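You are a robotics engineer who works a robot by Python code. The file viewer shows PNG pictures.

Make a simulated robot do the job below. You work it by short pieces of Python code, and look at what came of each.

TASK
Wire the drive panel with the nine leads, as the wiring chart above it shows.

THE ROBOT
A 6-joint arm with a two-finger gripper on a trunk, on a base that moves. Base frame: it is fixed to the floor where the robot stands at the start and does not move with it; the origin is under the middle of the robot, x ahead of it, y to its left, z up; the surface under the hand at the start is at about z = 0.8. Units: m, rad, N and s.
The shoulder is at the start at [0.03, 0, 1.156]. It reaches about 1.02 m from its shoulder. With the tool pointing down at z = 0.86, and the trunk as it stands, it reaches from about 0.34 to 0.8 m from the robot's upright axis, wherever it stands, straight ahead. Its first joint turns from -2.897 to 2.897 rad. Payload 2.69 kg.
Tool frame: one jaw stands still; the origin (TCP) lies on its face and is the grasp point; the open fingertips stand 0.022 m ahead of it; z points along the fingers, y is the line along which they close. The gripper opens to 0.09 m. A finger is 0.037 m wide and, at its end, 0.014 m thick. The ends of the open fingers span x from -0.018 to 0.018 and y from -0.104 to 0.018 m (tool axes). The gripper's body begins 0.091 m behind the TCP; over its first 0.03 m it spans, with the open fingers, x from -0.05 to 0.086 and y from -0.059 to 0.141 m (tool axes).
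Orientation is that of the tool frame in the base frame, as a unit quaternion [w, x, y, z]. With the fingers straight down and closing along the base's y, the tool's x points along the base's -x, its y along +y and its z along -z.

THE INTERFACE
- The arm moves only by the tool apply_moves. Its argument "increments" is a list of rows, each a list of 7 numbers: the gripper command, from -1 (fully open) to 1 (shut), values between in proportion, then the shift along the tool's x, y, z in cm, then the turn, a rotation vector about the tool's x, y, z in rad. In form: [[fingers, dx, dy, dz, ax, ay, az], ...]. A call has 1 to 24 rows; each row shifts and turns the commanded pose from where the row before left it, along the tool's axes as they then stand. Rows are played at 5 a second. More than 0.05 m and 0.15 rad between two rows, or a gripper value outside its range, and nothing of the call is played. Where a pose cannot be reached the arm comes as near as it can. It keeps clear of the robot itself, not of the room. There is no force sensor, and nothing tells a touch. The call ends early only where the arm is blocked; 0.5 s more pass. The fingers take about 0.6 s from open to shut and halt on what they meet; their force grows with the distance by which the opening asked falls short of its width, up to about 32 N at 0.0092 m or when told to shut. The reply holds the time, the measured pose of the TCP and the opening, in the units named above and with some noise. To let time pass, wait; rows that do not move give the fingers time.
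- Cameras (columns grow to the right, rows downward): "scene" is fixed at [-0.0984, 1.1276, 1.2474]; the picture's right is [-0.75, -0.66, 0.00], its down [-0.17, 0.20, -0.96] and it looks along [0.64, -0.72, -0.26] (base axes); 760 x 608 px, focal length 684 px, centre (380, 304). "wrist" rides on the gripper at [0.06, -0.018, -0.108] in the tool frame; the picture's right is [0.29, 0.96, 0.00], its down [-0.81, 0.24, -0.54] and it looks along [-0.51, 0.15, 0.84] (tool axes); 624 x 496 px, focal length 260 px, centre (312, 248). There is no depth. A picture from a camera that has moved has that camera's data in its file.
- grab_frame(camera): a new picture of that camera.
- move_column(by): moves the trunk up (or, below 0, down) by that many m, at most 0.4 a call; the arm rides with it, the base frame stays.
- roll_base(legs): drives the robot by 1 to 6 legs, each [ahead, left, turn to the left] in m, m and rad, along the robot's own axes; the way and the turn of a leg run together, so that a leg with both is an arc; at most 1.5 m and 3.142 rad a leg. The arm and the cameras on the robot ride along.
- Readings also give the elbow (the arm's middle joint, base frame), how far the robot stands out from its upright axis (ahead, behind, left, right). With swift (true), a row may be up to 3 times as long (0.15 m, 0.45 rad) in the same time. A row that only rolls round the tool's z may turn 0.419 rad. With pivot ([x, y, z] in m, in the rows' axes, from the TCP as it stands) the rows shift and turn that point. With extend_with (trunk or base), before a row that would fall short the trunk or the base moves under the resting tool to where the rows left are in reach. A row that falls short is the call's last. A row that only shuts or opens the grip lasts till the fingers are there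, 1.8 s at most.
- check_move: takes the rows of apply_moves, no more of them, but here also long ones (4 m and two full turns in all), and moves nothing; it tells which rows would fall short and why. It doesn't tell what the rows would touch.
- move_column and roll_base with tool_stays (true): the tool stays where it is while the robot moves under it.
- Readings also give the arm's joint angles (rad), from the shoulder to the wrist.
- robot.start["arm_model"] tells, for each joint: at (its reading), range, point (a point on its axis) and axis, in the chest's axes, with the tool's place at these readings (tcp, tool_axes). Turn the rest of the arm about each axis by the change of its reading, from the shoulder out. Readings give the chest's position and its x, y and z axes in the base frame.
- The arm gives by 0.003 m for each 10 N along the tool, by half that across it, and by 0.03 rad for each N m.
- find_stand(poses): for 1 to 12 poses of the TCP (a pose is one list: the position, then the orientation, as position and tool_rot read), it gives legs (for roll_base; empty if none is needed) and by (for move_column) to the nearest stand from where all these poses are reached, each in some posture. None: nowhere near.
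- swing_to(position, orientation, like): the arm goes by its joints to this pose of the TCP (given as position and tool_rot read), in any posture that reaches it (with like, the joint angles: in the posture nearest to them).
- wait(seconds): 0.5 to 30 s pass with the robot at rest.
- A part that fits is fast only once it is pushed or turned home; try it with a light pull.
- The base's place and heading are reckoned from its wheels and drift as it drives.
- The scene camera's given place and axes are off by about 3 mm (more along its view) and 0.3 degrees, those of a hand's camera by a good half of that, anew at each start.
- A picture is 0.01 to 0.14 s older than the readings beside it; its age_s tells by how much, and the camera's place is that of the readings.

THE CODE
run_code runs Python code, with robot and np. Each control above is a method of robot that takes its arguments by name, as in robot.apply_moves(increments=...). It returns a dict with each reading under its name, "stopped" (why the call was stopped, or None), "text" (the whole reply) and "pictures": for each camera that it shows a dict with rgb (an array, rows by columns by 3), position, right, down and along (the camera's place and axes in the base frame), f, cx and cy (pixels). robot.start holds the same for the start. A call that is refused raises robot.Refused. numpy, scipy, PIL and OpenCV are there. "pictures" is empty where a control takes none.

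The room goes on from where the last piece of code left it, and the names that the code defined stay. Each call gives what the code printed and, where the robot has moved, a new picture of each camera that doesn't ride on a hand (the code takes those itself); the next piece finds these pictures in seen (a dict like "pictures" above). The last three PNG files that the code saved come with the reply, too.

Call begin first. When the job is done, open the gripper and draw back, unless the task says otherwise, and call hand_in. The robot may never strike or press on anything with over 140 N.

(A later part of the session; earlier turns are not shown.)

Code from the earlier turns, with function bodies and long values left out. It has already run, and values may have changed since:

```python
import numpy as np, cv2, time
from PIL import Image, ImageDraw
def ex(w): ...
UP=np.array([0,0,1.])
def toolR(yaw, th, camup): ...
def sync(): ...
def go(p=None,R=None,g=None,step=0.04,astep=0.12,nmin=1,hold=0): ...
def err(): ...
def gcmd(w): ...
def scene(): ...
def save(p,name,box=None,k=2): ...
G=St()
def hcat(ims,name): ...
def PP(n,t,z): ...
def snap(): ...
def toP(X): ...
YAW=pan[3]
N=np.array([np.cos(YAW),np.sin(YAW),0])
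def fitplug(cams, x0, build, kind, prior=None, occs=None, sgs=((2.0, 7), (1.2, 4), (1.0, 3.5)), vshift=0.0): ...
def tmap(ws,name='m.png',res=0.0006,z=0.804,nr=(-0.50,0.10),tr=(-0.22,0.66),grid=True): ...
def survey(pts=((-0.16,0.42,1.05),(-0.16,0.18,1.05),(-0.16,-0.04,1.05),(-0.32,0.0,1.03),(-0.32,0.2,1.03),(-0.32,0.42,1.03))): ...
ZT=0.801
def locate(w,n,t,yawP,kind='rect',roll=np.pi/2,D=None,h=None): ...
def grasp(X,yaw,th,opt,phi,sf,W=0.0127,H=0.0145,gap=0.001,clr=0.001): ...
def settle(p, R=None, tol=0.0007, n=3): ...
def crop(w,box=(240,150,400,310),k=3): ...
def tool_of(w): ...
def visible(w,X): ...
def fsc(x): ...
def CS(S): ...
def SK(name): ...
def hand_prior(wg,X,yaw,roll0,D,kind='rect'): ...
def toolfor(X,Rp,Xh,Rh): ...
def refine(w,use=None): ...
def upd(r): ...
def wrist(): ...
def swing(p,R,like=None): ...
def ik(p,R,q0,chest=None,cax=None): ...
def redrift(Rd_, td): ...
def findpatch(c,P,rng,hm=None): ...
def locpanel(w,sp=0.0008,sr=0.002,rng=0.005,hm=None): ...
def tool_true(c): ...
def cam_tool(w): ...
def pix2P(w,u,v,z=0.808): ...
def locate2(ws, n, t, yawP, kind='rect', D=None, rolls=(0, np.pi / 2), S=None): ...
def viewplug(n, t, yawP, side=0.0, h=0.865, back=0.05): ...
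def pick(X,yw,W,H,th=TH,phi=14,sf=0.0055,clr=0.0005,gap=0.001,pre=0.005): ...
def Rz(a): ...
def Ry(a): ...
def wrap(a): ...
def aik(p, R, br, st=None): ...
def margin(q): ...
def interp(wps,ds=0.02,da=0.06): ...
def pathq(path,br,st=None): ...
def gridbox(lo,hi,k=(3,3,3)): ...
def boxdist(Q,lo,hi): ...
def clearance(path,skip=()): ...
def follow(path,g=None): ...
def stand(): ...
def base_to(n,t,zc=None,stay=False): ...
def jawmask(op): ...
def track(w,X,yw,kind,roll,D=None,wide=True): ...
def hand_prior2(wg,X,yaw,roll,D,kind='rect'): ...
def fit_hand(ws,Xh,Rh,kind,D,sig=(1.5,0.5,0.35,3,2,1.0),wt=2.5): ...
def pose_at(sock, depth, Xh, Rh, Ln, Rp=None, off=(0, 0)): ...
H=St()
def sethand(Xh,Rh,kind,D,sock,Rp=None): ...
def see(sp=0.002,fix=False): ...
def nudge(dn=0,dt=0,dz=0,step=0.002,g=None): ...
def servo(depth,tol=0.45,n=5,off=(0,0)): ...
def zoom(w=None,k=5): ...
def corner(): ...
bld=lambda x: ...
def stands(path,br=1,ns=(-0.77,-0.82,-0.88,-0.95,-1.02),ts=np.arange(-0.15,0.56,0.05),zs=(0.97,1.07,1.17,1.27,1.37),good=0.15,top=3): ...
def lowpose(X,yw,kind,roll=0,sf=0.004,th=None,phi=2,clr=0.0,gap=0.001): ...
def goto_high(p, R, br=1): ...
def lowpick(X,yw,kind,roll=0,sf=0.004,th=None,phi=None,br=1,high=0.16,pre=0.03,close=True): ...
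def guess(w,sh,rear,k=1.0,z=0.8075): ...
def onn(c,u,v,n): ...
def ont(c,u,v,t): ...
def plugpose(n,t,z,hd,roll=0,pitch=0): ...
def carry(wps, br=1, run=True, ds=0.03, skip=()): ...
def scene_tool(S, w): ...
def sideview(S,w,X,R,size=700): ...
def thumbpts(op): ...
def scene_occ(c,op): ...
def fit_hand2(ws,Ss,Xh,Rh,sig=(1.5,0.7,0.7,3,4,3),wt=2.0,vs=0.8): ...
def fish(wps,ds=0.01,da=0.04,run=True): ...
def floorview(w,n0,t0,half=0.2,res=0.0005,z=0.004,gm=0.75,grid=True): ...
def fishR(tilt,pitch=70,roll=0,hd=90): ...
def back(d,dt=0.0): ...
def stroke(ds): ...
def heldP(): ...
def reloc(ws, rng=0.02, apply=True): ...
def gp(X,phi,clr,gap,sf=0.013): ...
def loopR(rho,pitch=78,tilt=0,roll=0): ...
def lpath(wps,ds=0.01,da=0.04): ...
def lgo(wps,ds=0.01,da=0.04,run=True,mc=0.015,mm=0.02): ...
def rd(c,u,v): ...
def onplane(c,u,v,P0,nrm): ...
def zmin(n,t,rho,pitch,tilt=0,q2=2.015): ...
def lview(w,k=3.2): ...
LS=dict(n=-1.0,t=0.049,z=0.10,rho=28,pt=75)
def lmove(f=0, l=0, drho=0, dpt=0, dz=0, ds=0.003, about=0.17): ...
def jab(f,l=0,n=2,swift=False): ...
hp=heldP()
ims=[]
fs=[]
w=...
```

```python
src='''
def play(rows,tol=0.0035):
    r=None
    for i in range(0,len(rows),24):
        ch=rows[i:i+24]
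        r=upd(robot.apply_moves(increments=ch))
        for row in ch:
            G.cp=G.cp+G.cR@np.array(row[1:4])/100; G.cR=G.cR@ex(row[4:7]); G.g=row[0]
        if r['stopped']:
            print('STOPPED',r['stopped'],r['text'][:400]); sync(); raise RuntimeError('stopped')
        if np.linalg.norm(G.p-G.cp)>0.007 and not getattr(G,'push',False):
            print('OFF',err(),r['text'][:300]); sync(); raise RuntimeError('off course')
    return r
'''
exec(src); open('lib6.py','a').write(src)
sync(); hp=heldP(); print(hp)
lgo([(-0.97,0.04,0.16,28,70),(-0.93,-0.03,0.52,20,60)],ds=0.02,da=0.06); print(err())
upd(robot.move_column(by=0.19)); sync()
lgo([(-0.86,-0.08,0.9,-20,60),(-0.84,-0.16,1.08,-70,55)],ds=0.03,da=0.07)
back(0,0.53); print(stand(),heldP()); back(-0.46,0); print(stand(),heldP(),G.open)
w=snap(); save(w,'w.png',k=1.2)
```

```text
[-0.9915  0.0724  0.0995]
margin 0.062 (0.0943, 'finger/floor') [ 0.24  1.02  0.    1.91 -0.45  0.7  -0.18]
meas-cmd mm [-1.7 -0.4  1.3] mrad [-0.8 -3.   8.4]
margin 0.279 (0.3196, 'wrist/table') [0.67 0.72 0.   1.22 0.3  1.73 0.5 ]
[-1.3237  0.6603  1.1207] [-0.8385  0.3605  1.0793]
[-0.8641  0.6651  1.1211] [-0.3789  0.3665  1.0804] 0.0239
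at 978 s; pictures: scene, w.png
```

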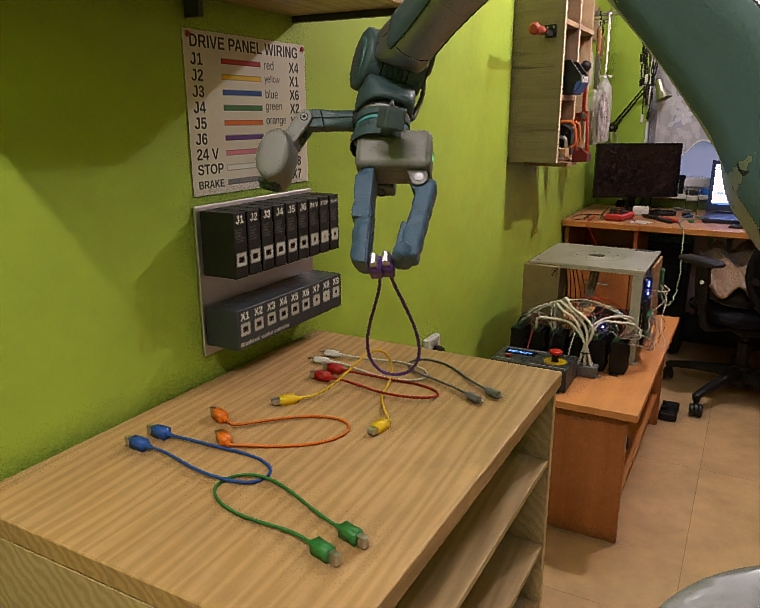

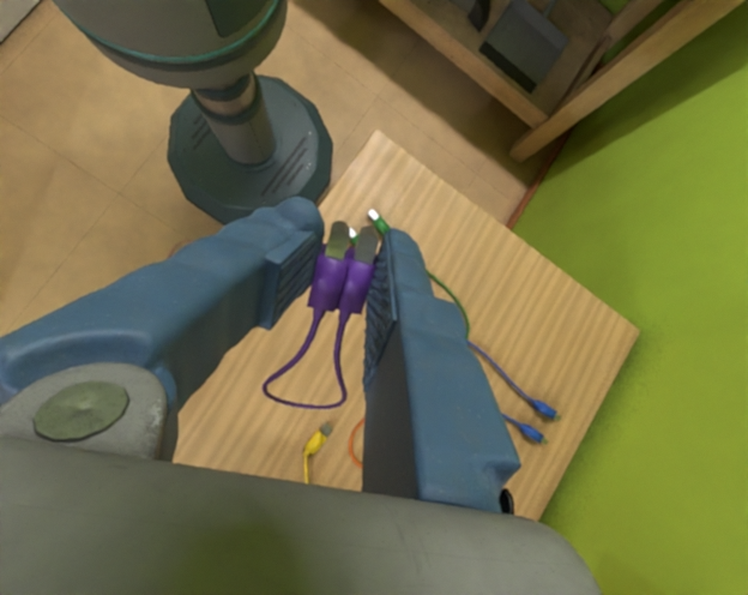

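```python
lgo([(-0.33,0.27,1.0,-90,90),(-0.30,0.25,1.0,-75,110)],ds=0.02,da=0.06); w1=snap(); save(w1,'w.png',k=1.2)
lgo([(-0.33,0.27,0.99,-90,95)],ds=0.02,da=0.06); w2=snap()
x=reloc([w1,w2])
```

```text
margin 0.277 (0.0906, 'wrist/shelf') [ 0.53  0.66  0.    1.54 -0.37  0.73  1.02]
margin 0.626 (0.1258, 'wrist/shelf') [ 0.59  0.69  0.    1.44 -0.09  0.96  1.02]
drift mm [-5.5 -2.6] mrad 3.1 [7, 17] [-0.  -0.3  0.2 -0.3 -0.4 -0.7 -0.   0.3 -0.3  0.8  0.1  0.9]
at 988 s; pictures: scene, w.png
```

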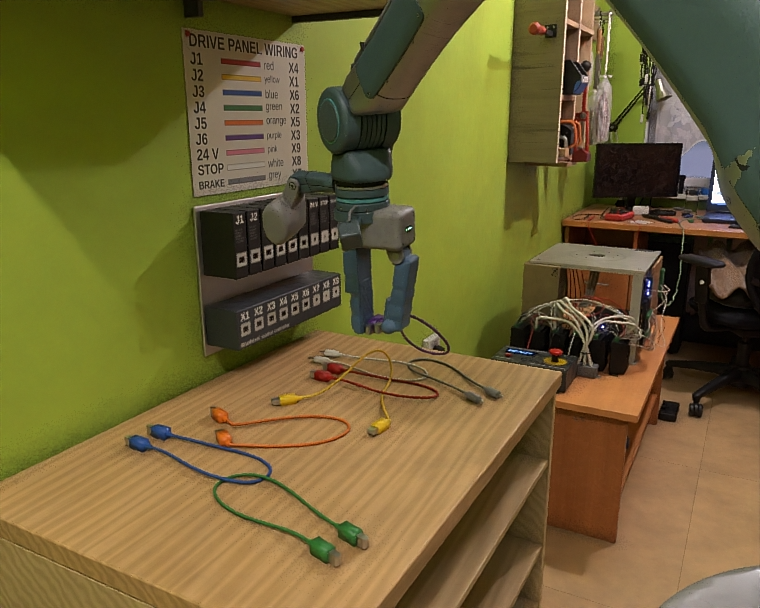

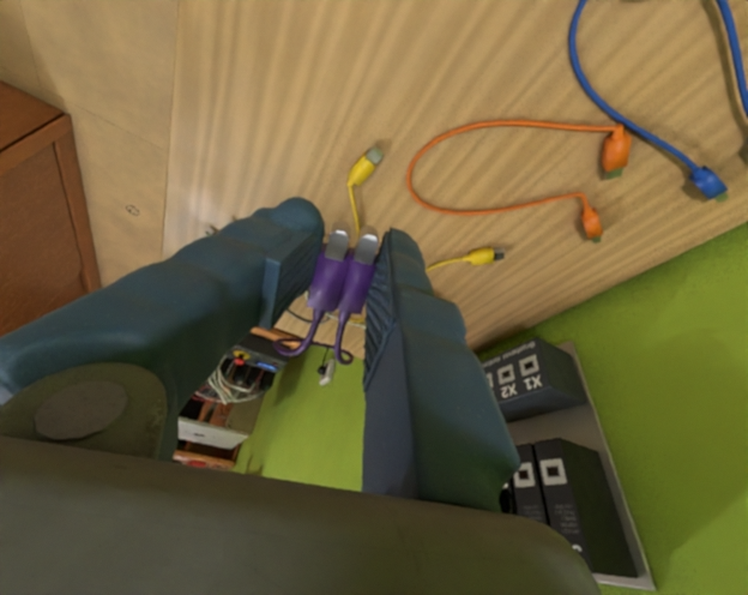

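```python
lgo([(-0.372,0.28,0.95,-90,85),(-0.372,0.32,0.88,-90,82),(-0.372,0.35,0.83,-90,88)],ds=0.012)
yw=YAW+np.radians(90)
pg3,Rg3=gp(PP(-0.366,0.375,0.808),5,0.0018,0.0); go(pg3+UP*0.005,Rg3,step=0.008); print(settle(pg3,Rg3))
go(g=gcmd(0.034),hold=3); go(G.cp+N*0.001+UP*0.03,step=0.01)
go(PP(-0.345,0.20,0.93),toolR(YAW+np.pi/2,np.pi/2,True),g=gcmd(0.085)); w=snap(); save(w,'w.png',k=1.5); floorview(w,-0.36,0.23,0.17,0.0004,z=0.803).save('f.png')
```

```text
margin 0.526 (0.0231, 'finger/table') [0.55 0.82 0.   1.71 0.05 0.63 0.97]
[ 0.2476 -0.0865  0.5837]
at 1001 s; pictures: scene, w.png, f.png
```

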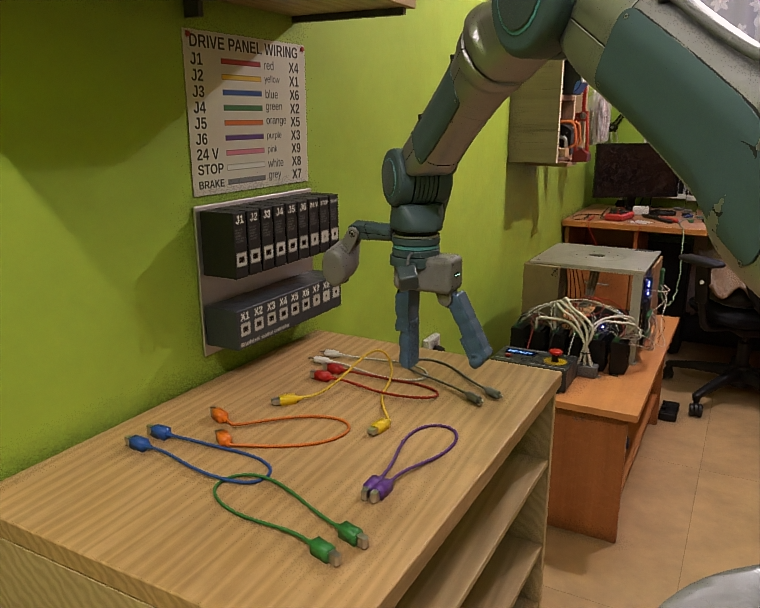

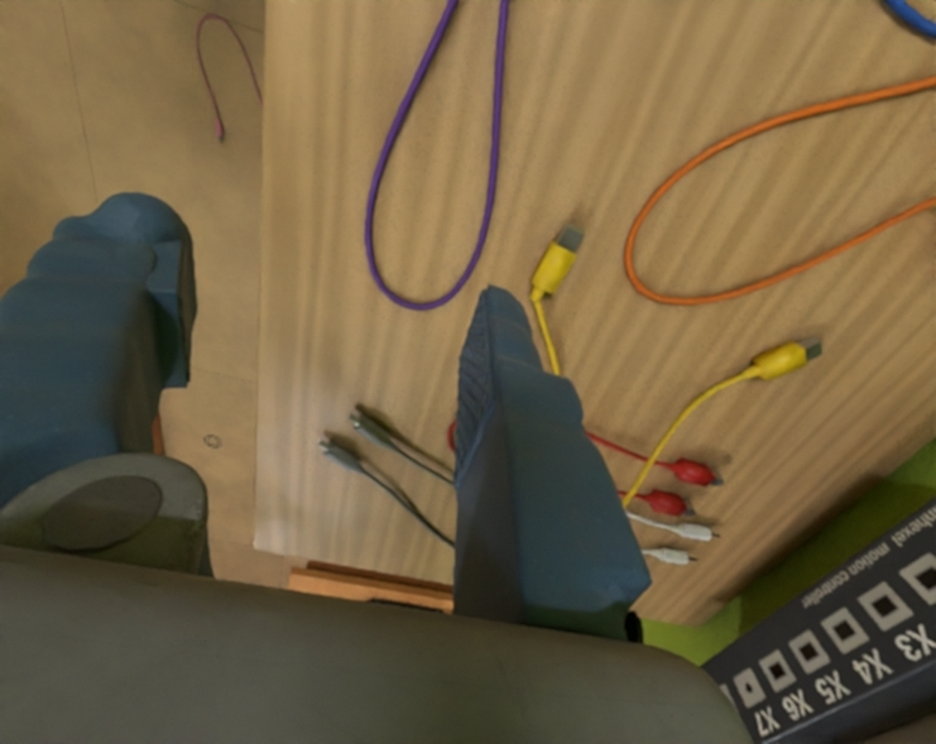

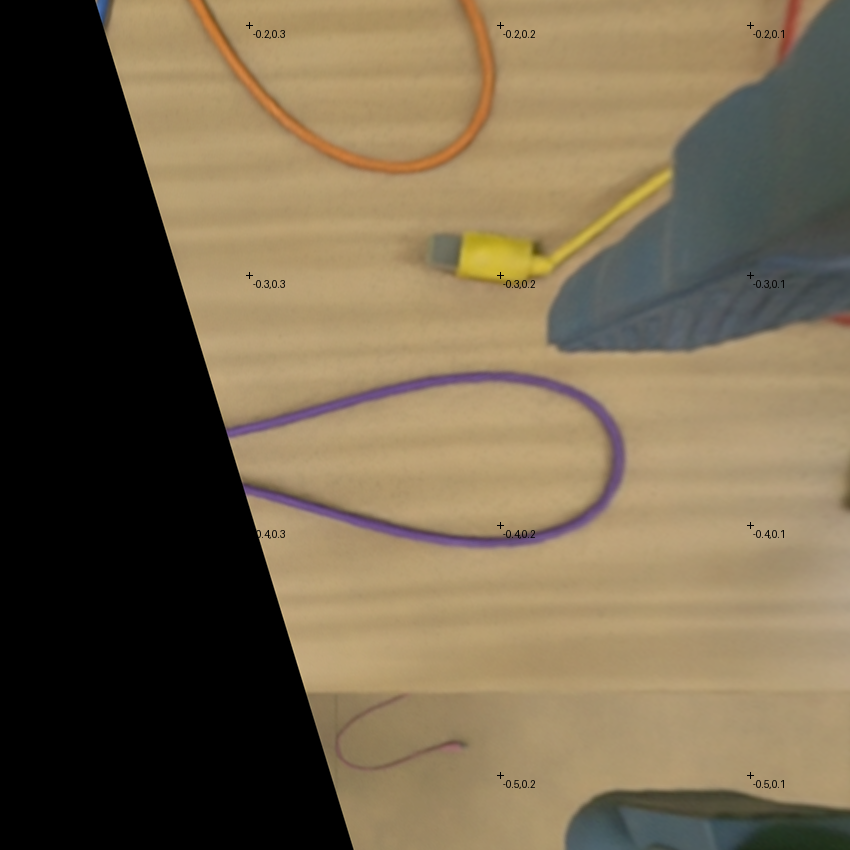

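```python
from scipy.optimize import brentq
def thumbz(op): return -0.084+np.sqrt(0.094**2-(0.0425-op)**2)
def pinchpose(nc,tc,op,hd=90,clr=0.0007,hb=0.0007):
    f=lambda ph:(0.022-thumbz(op))*np.cos(ph)-(op+0.0095)*np.sin(ph)-0.0098+clr-hb
    ph=brentq(f,-0.2,1.0); y=YAW+np.radians(hd); a=np.array([np.cos(y),np.sin(y),0]); R=toolR(y,np.pi/2,True); side=R[:,1].copy()
    R=ex(a*ph*np.sign(np.cross(a,side)@UP))@R
    tip=PP(nc,tc,ZT+clr)+side*op/2
    return tip-R[:,2]*0.022,R,ph
for op in (0.074,0.05,0.02,0.012):
    p,R,ph=pinchpose(-0.374,0.172,op); print(op,np.degrees(ph).round(1),toP(p),(p+R@[0,-(op+0.0095),thumbz(op)])[2]-ZT,round(margin(aik(p,R,1)),2))
p,R,ph=pinchpose(-0.374,0.172,0.074); go(p+UP*0.03,R,g=gcmd(0.074)); go(p+UP*0.004,step=0.01); print(settle(p,R)); ims=[crop(snap(),(130,120,380,380),1.6)]
for op in (0.064,0.055,0.046,0.038,0.031,0.025,0.020,0.016,0.012):
    p,R,ph=pinchpose(-0.374,0.172,op); go(p,R,g=gcmd(op),step=0.005,astep=0.05,nmin=2,hold=1); print(op,G.open,err())
    if op in (0.046,0.025,0.012): ims.append(crop(snap(),(130,120,380,380),1.6))
hcat(ims,'w.png'); save(scene(),'s.png',(320,350,520,520),4)
```

```text
0.074 5.2 [-0.339   0.172   0.8236] 0.010499999999981191 0.69
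0.05 2.4 [-0.3499  0.172   0.8237] 0.010499999999994736 0.73
0.02 9.2 [-0.3675  0.172   0.8234] 0.010500000000000065 0.57
0.012 17.6 [-0.3746  0.172   0.8227] 0.010499999999999954 0.44
[ 0.5513 -0.4833 -1.4096]
0.064 0.0646 meas-cmd mm [ 0.3  0.  -1.4] mrad [ 1.3  3.9 -0.2]
0.055 0.0553 meas-cmd mm [ 0.3 -0.5 -0.3] mrad [0.5 1.4 2.6]
0.046 0.0465 meas-cmd mm [ 0.7 -0.2 -0.4] mrad [ 0.3 -3.4  1.3]
0.038 0.0385 meas-cmd mm [ 0.5 -0.9 -1.2] mrad [1.4 4.4 2.6]
0.031 0.0313 meas-cmd mm [ 0.4 -0.3 -1.1] mrad [ 0.3  5.7 -0.2]
0.025 0.0253 meas-cmd mm [ 0.2 -0.1  0.9] mrad [ 2.5  1.4 -2.6]
0.02 0.0198 meas-cmd mm [ 0.9 -0.6 -0.7] mrad [-4.8  2.8  0. ]
0.016 0.0161 meas-cmd mm [ 0.1 -1.1 -1. ] mrad [-4.2  5.3 -2.2]
0.012 0.0114 meas-cmd mm [-0.2 -0.4 -0.5] mrad [-1.2 -2.1  0.6]
at 1013 s; pictures: scene, w.png, s.png
```

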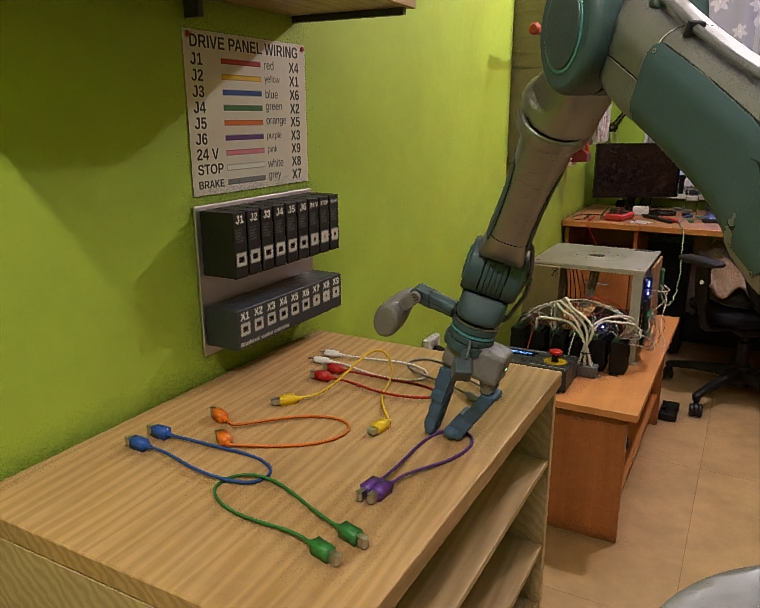

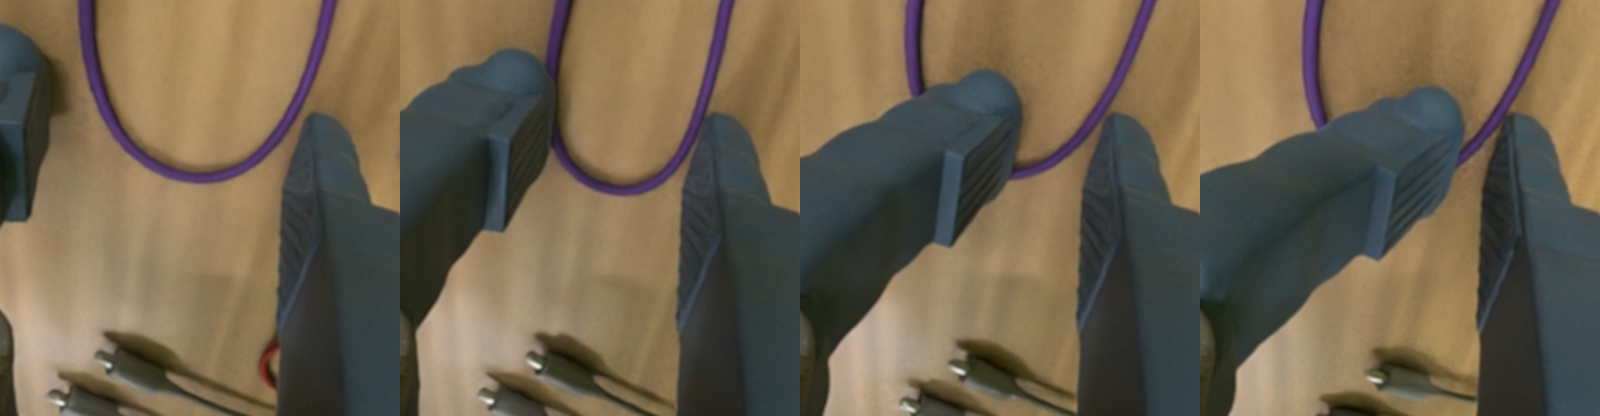

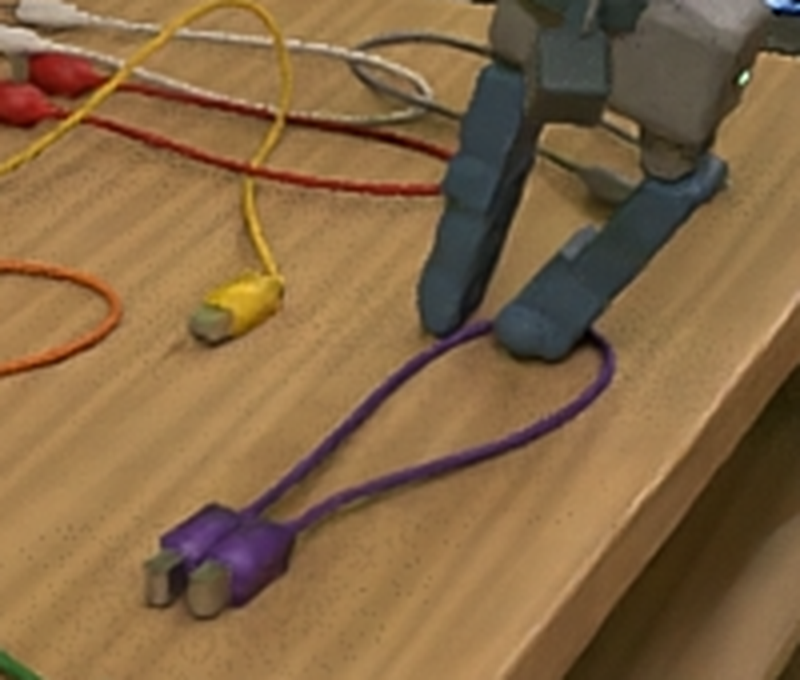

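```python
go(G.cp+UP*0.03,step=0.01); go(PP(-0.345,0.21,0.90),toolR(YAW+np.pi/2,np.pi/2,True),g=gcmd(0.08)); w=snap(); floorview(w,-0.38,0.22,0.1,0.0003,z=0.803).save('f.png')
```

```text
at 1015 s; pictures: scene, f.png
```

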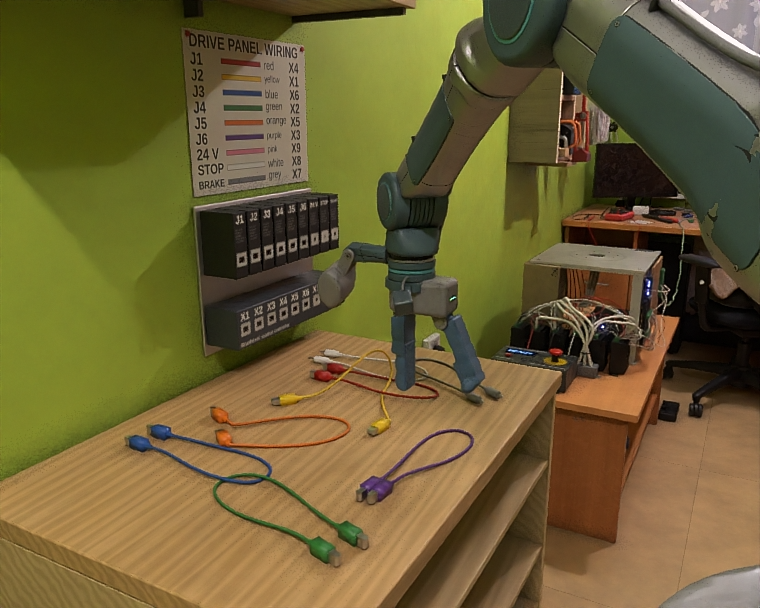

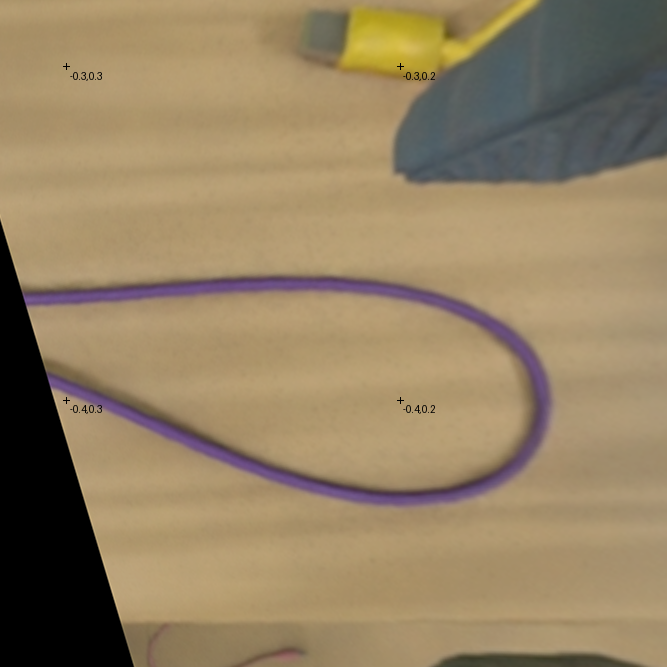

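```python
def pinch(nc,tc,hd,ops,hb=-0.0022,shots=3):
    p,R,ph=pinchpose(nc,tc,ops[0],hd,hb=hb); go(p+UP*0.03,R,g=gcmd(ops[0])); go(p+UP*0.005,step=0.01); go(p+UP*0.0005,step=0.003); print(err()); ims=[crop(snap(),(130,120,380,380),1.5)]
    for i,op in enumerate(ops[1:]):
        p,R,ph=pinchpose(nc,tc,op,hd,hb=hb); go(p+UP*0.0005,R,g=gcmd(op),step=0.005,astep=0.05,nmin=2,hold=1); print(op,G.open,np.degrees(ph).round(1),err())
        if i%shots==shots-1 or op==ops[-1]: ims.append(crop(snap(),(130,120,380,380),1.5))
    hcat(ims,'w.png'); save(scene(),'s.png',(320,350,520,520),4)
pinch(-0.399,0.182,82,(0.074,0.064,0.055,0.046,0.038,0.031,0.025))
```

```text
meas-cmd mm [-0.8  0.1 -0.8] mrad [-0.4  1.6  0.5]
0.064 0.0638 5.9 meas-cmd mm [ 0.7 -0.5 -0.4] mrad [-1.   0.4  1.8]
0.055 0.0542 5.2 meas-cmd mm [-0.5  1.2 -1. ] mrad [0.6 2.2 3.3]
0.046 0.0454 5.3 meas-cmd mm [ 0.4 -0.2 -0.8] mrad [1.9 4.6 3.4]
0.038 0.0375 6.2 meas-cmd mm [ 1.4  0.3 -1.6] mrad [-2.9  2.   4.6]
0.031 0.0307 8.1 meas-cmd mm [ 0.8 -1.1 -1.2] mrad [-1.  -2.3  3.3]
0.025 0.0252 10.9 meas-cmd mm [1.2 0.  0.1] mrad [-0.7  6.6  4.9]
at 1024 s; pictures: scene, w.png, s.png
```

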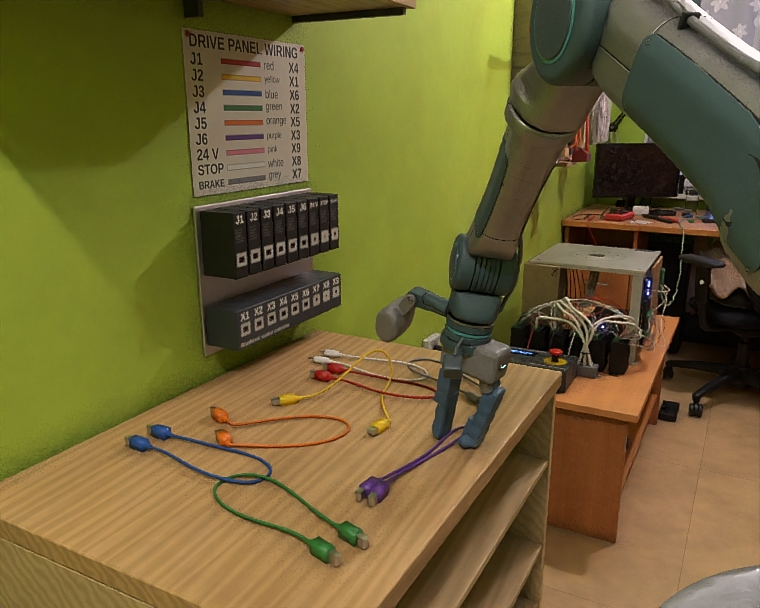

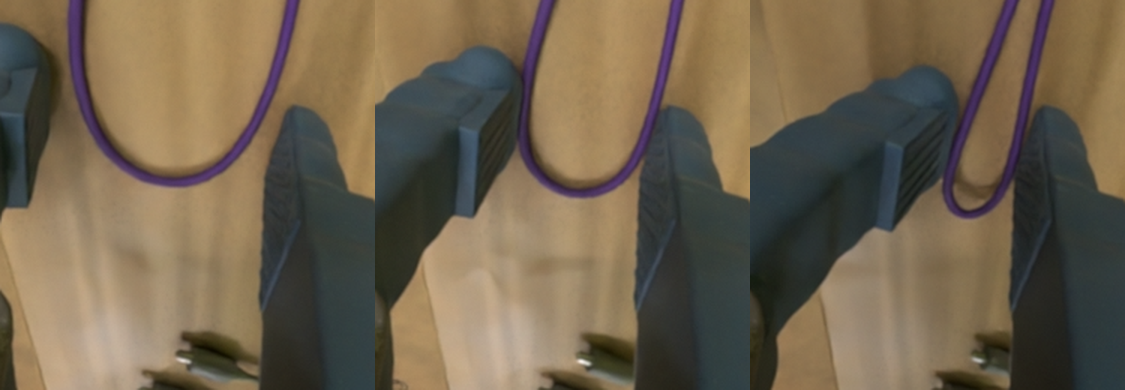

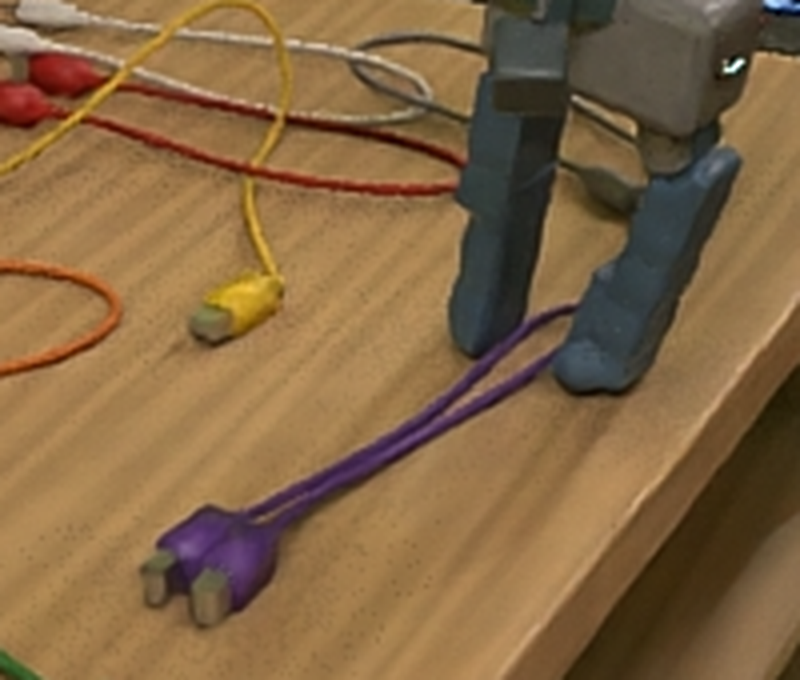

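```python
ims=[]
for op in (0.020,0.016,0.012):
    p,R,ph=pinchpose(-0.399,0.182,op,82,hb=-0.0022); go(p+UP*0.0005,R,g=gcmd(op),step=0.005,astep=0.05,nmin=2,hold=1); print(op,G.open,np.degrees(ph).round(1),err()); ims.append(crop(snap(),(200,120,380,320),2))
upd(robot.wait(seconds=3))
for op in (0.018,0.028,0.045):
    p,R,ph=pinchpose(-0.399,0.182,op,82,hb=0.0); go(p+UP*0.001,R,g=gcmd(op),step=0.005,astep=0.07,nmin=2,hold=1)
ims.append(crop(snap(),(200,120,380,320),2)); hcat(ims,'w.png')
go(G.cp+UP*0.03,step=0.01); go(PP(-0.36,0.21,0.92),toolR(YAW+np.pi/2,np.pi/2,True),g=gcmd(0.08)); w=snap(); floorview(w,-0.38,0.22,0.11,0.0003,z=0.803).save('f.png');save(scene(),'s.png',(320,350,520,520),4)
```

```text
0.02 0.0201 14.5 meas-cmd mm [ 0.2 -0.8 -0.8] mrad [1.8 2.7 1.2]
0.016 0.016 18.5 meas-cmd mm [-0.9 -0.4 -1.2] mrad [-2.4  3.1  2.4]
0.012 0.0117 23.9 meas-cmd mm [-0.7 -0.1  0.6] mrad [-0.5  2.7  3.4]
at 1035 s; pictures: scene, w.png, f.png, s.png
```

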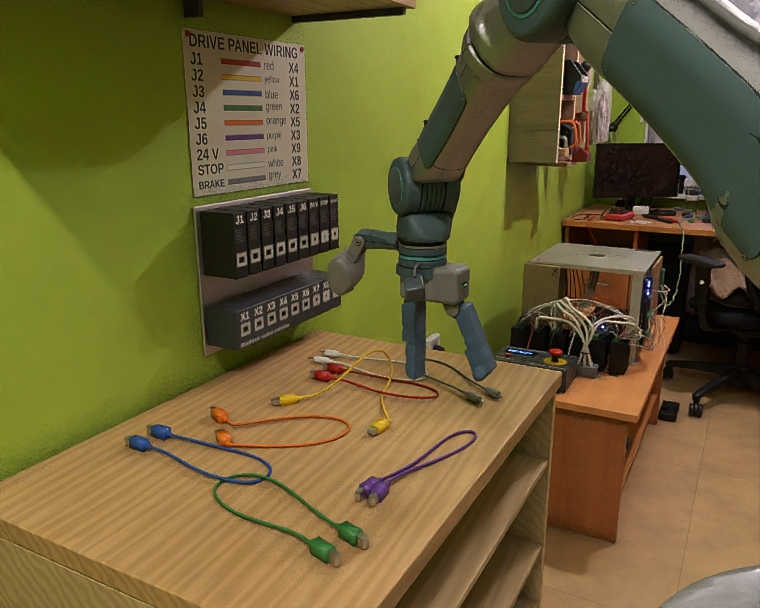

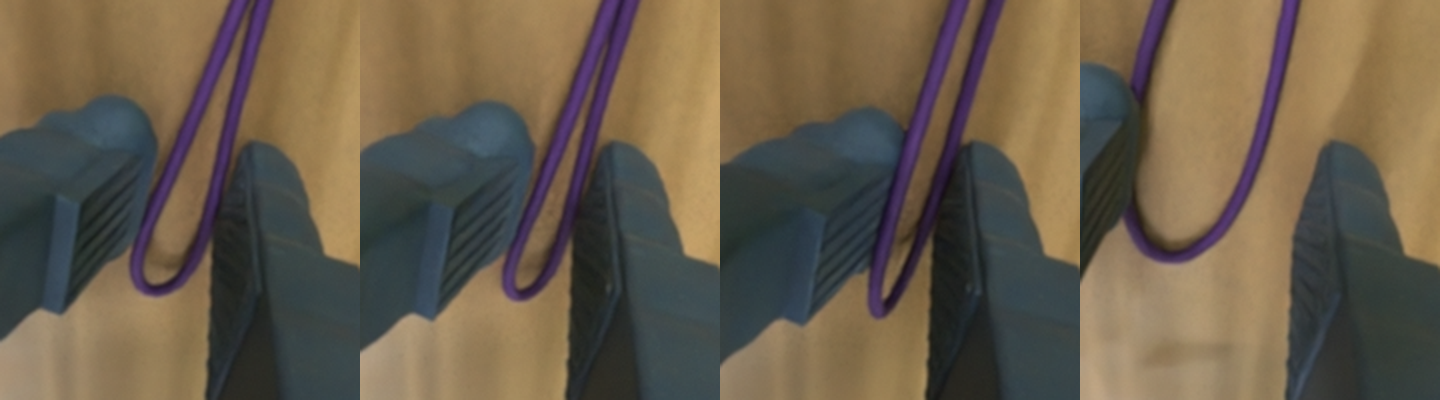

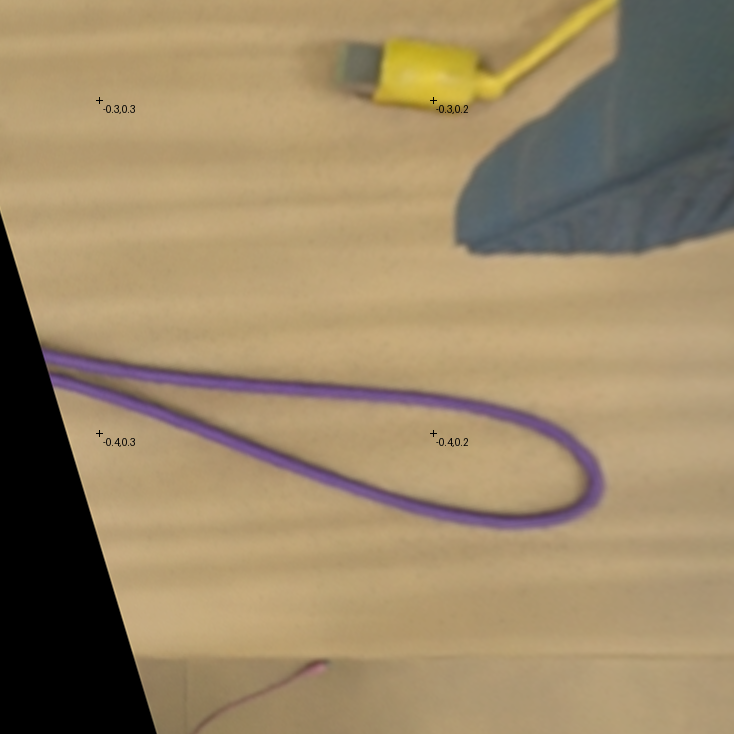

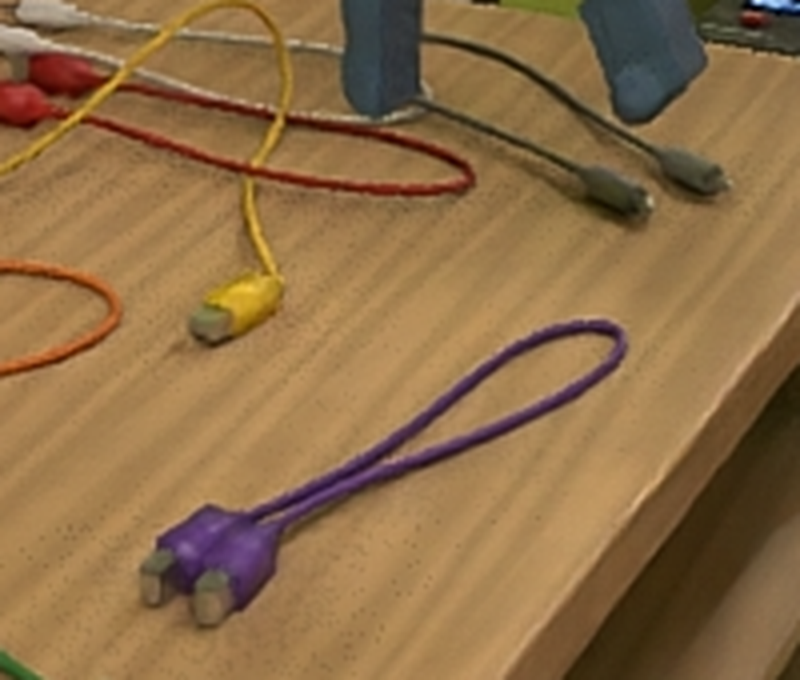

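```python
go(PP(-0.365,0.32,0.90),toolR(YAW+np.pi/2,np.pi/2,True),g=gcmd(0.06)); w=snap(); save(w,'w.png',(130,0,430,300),3); floorview(w,-0.38,0.35,0.07,0.0002,z=0.81).save('f.png')
```

```text
at 1036 s; pictures: scene, w.png, f.png
```

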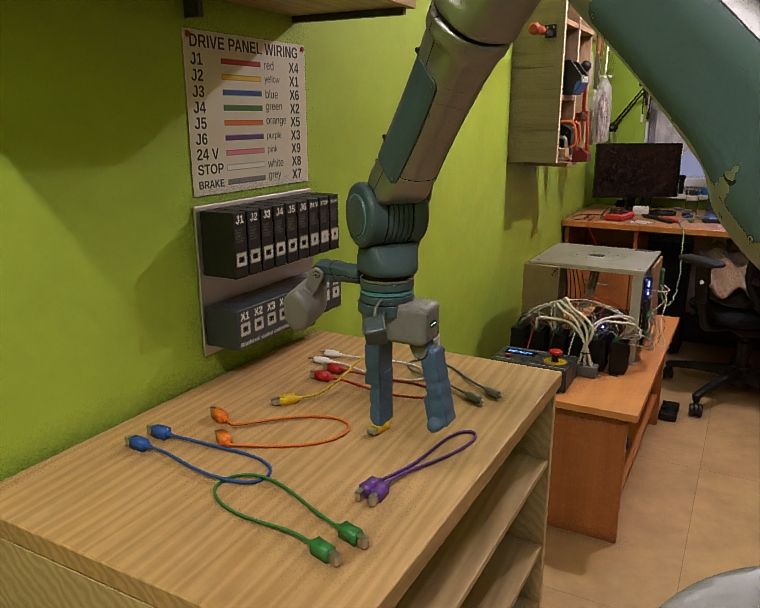

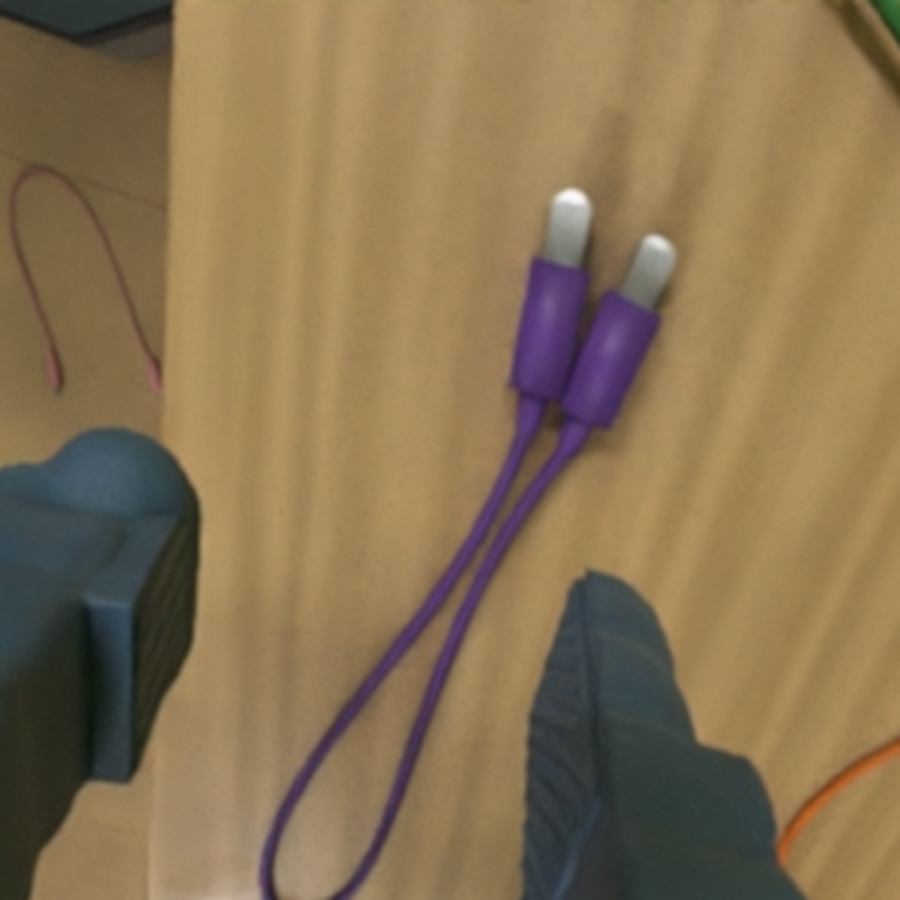

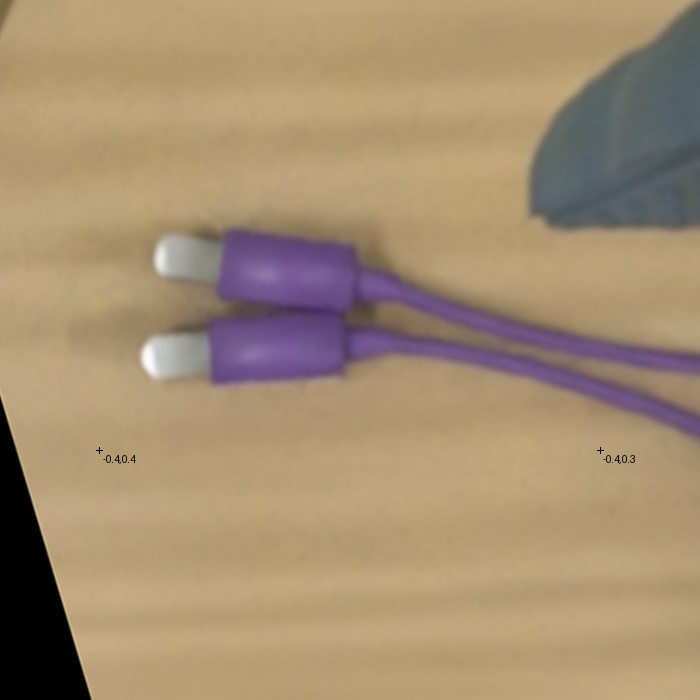

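```python
yw=YAW+np.radians(88); XA=PP(-0.3632,0.3762,0.808)
def gp2(phi,clr,gap): return grasp(XA,yw,np.radians(128),'A',np.radians(phi),-0.015,W=0.0127,H=0.0145,gap=gap,clr=clr)
pg,Rg=gp2(5,0.0015,0.003); print(clearance([(pg,Rg)],('finger','thumb')),aik(pg,Rg,1).round(2))
path=interp([(G.cp,G.cR),(pg+UP*0.04,Rg)],0.02,0.06); print(pathq(path,1)[0],clearance(path))
follow(path,g=gcmd(0.04)); go(pg+UP*0.012,step=0.01); w0=snap(); print(settle(pg,Rg)); w1=snap()
hcat([crop(w_,(200,130,360,310),3.2) for w_ in (w0,w1)],'w.png'); save(scene(),'s.png',(280,380,460,540),4)
```

```text
(0.0509, 'cam/table') [ 0.31  0.86  0.    1.93 -1.49  0.61  2.7 ]
0.3715698251993841 (0.0415, 'finger/table')
[-0.8871 -2.8099 -0.91  ]
at 1042 s; pictures: scene, w.png, s.png
```

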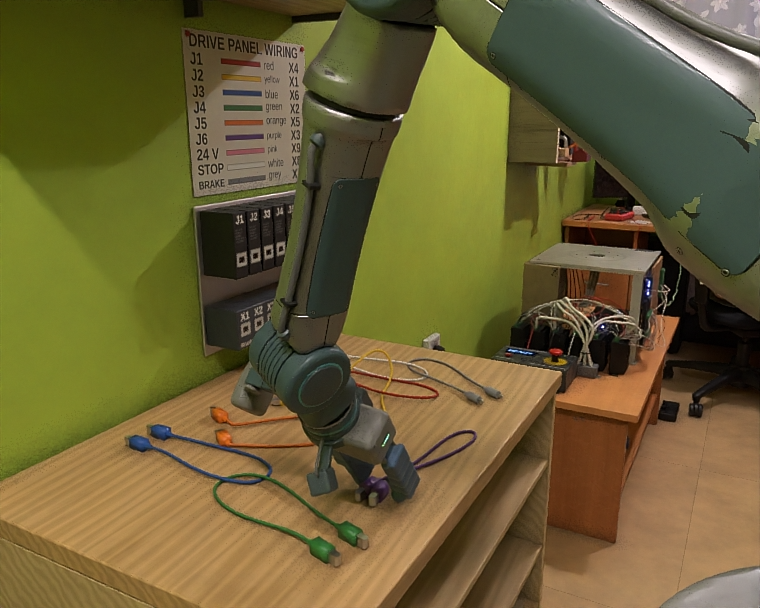

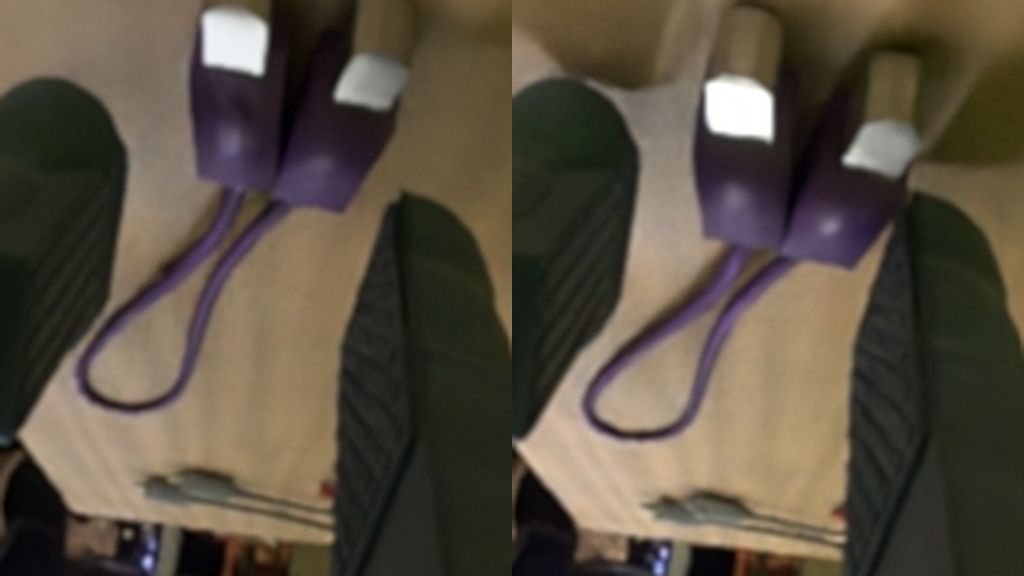

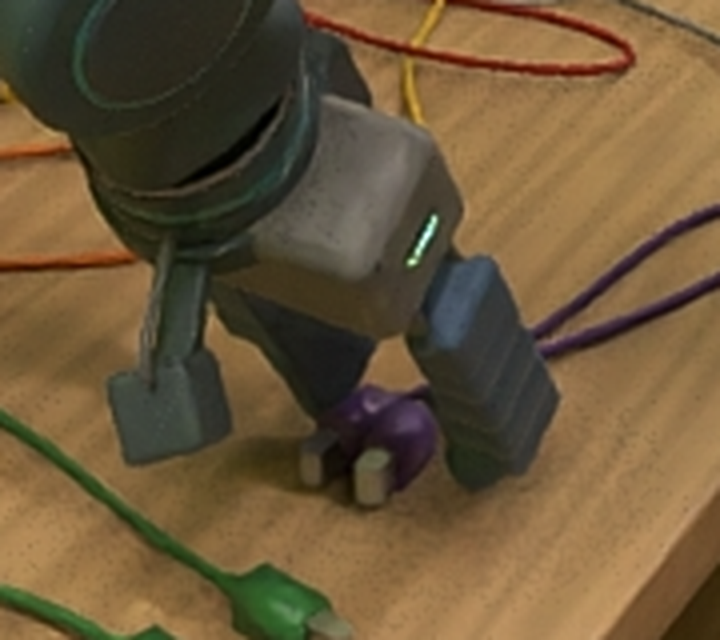

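```python
print(err()); go(g=gcmd(0.033),hold=2)
pg,Rg=gp2(9,0.001,0.0005); print(settle(pg,Rg)); w0=snap(); ops=[]
for ww in (0.028,0.024,0.019,0.0): go(g=gcmd(ww),hold=3); ops.append(G.open)
w1=snap(); go(G.cp+UP*0.02,step=0.008); w2=snap(); ops.append(G.open); print(ops)
hcat([crop(w_,(200,130,360,310),2.6) for w_ in (w0,w1,w2)],'w.png'); save(scene(),'s.png',(280,380,500,540),4)
```

```text
meas-cmd mm [-0.4 -1.7 -0.9] mrad [-2.   2.6  3.9]
[-0.5102  0.2103 -0.7683]
[0.0273, 0.0257, 0.0245, 0.0239, 0.0239]
at 1061 s; pictures: scene, w.png, s.png
```

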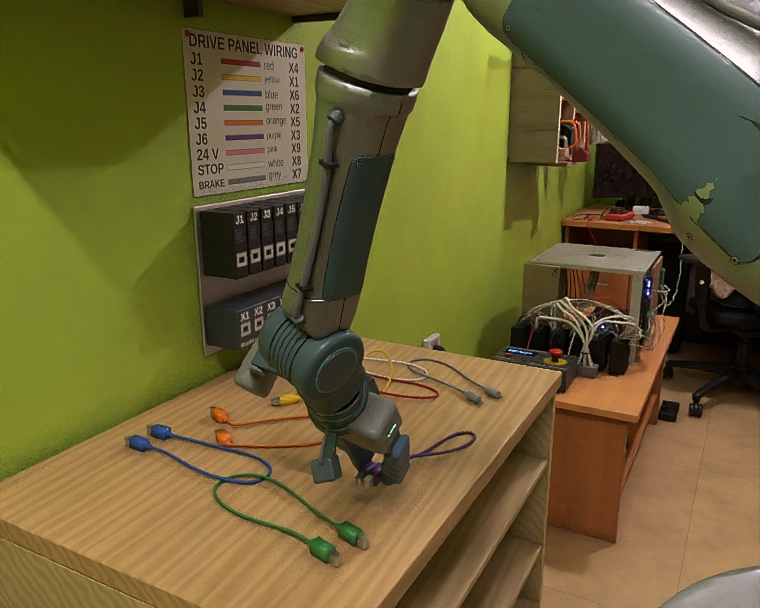

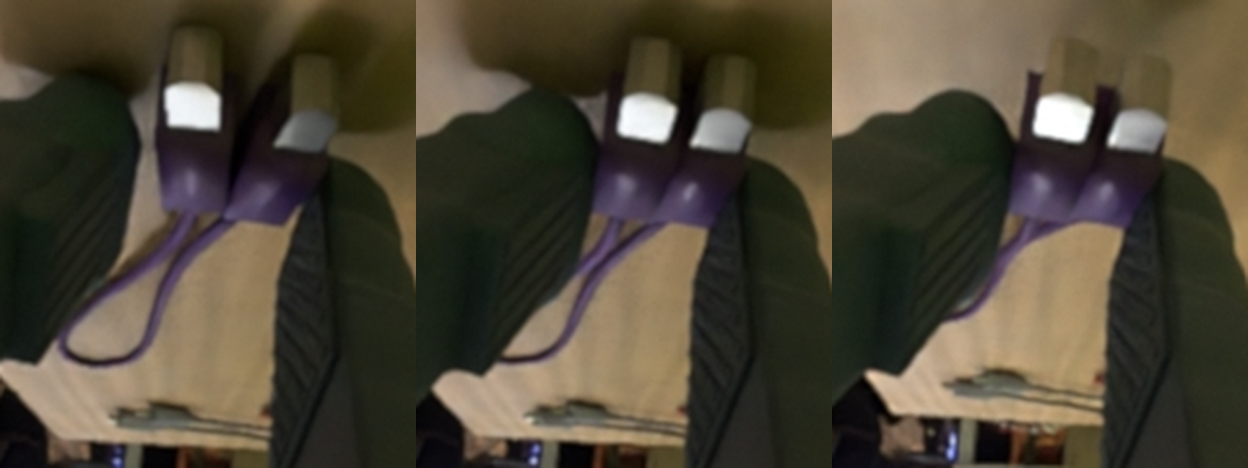

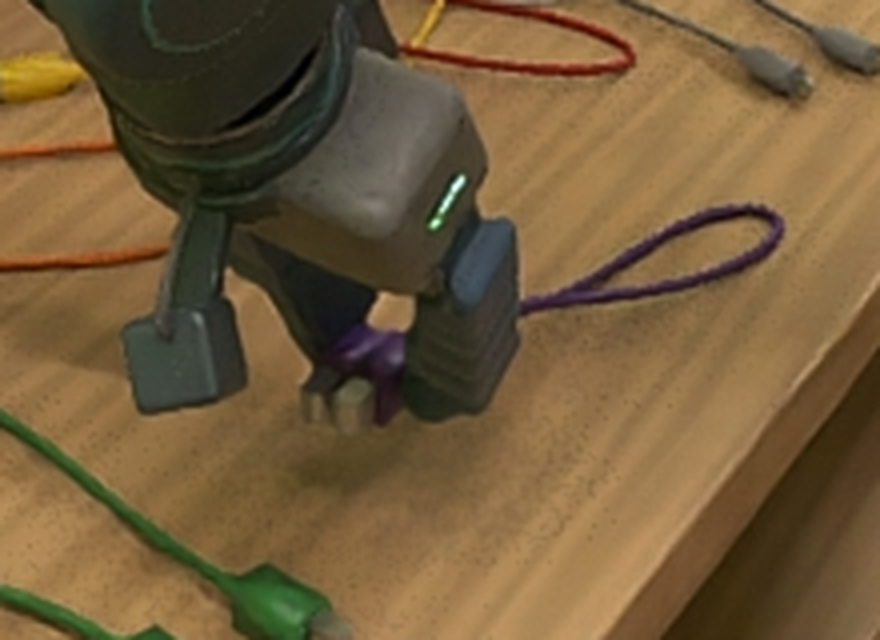

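```python
H.X=np.array([0.003,-0.012,0.024]); hp=heldP(); print(hp)
lgo([(-0.36,0.37,0.86,-88,110),(-0.35,0.37,0.886,-88,90)]); w=snap(); S=scene(); ims=[lview(w)]; ss=[Image.fromarray(S['rgb'][380:490,320:490]).resize((680,440),Image.LANCZOS)]
lgo([(-0.35,0.37,0.888,-88,80)]); w=snap(); S=scene(); ims.append(lview(w)); ss.append(Image.fromarray(S['rgb'][380:490,320:490]).resize((680,440),Image.LANCZOS))
hcat(ims,'w.png'); hcat(ss,'s.png'); floorview(w,-0.37,0.22,0.08,0.00025,z=0.803).save('f.png')
```

```text
[-0.3682  0.3483  0.8277]
margin 0.175 (0.0197, 'thumb/table') [0.53 0.73 0.   1.66 0.   0.74 1.  ]
margin 0.645 (0.0853, 'finger/table') [0.59 0.79 0.   1.56 0.18 0.9  0.82]
at 1070 s; pictures: scene, w.png, s.png, f.png
```

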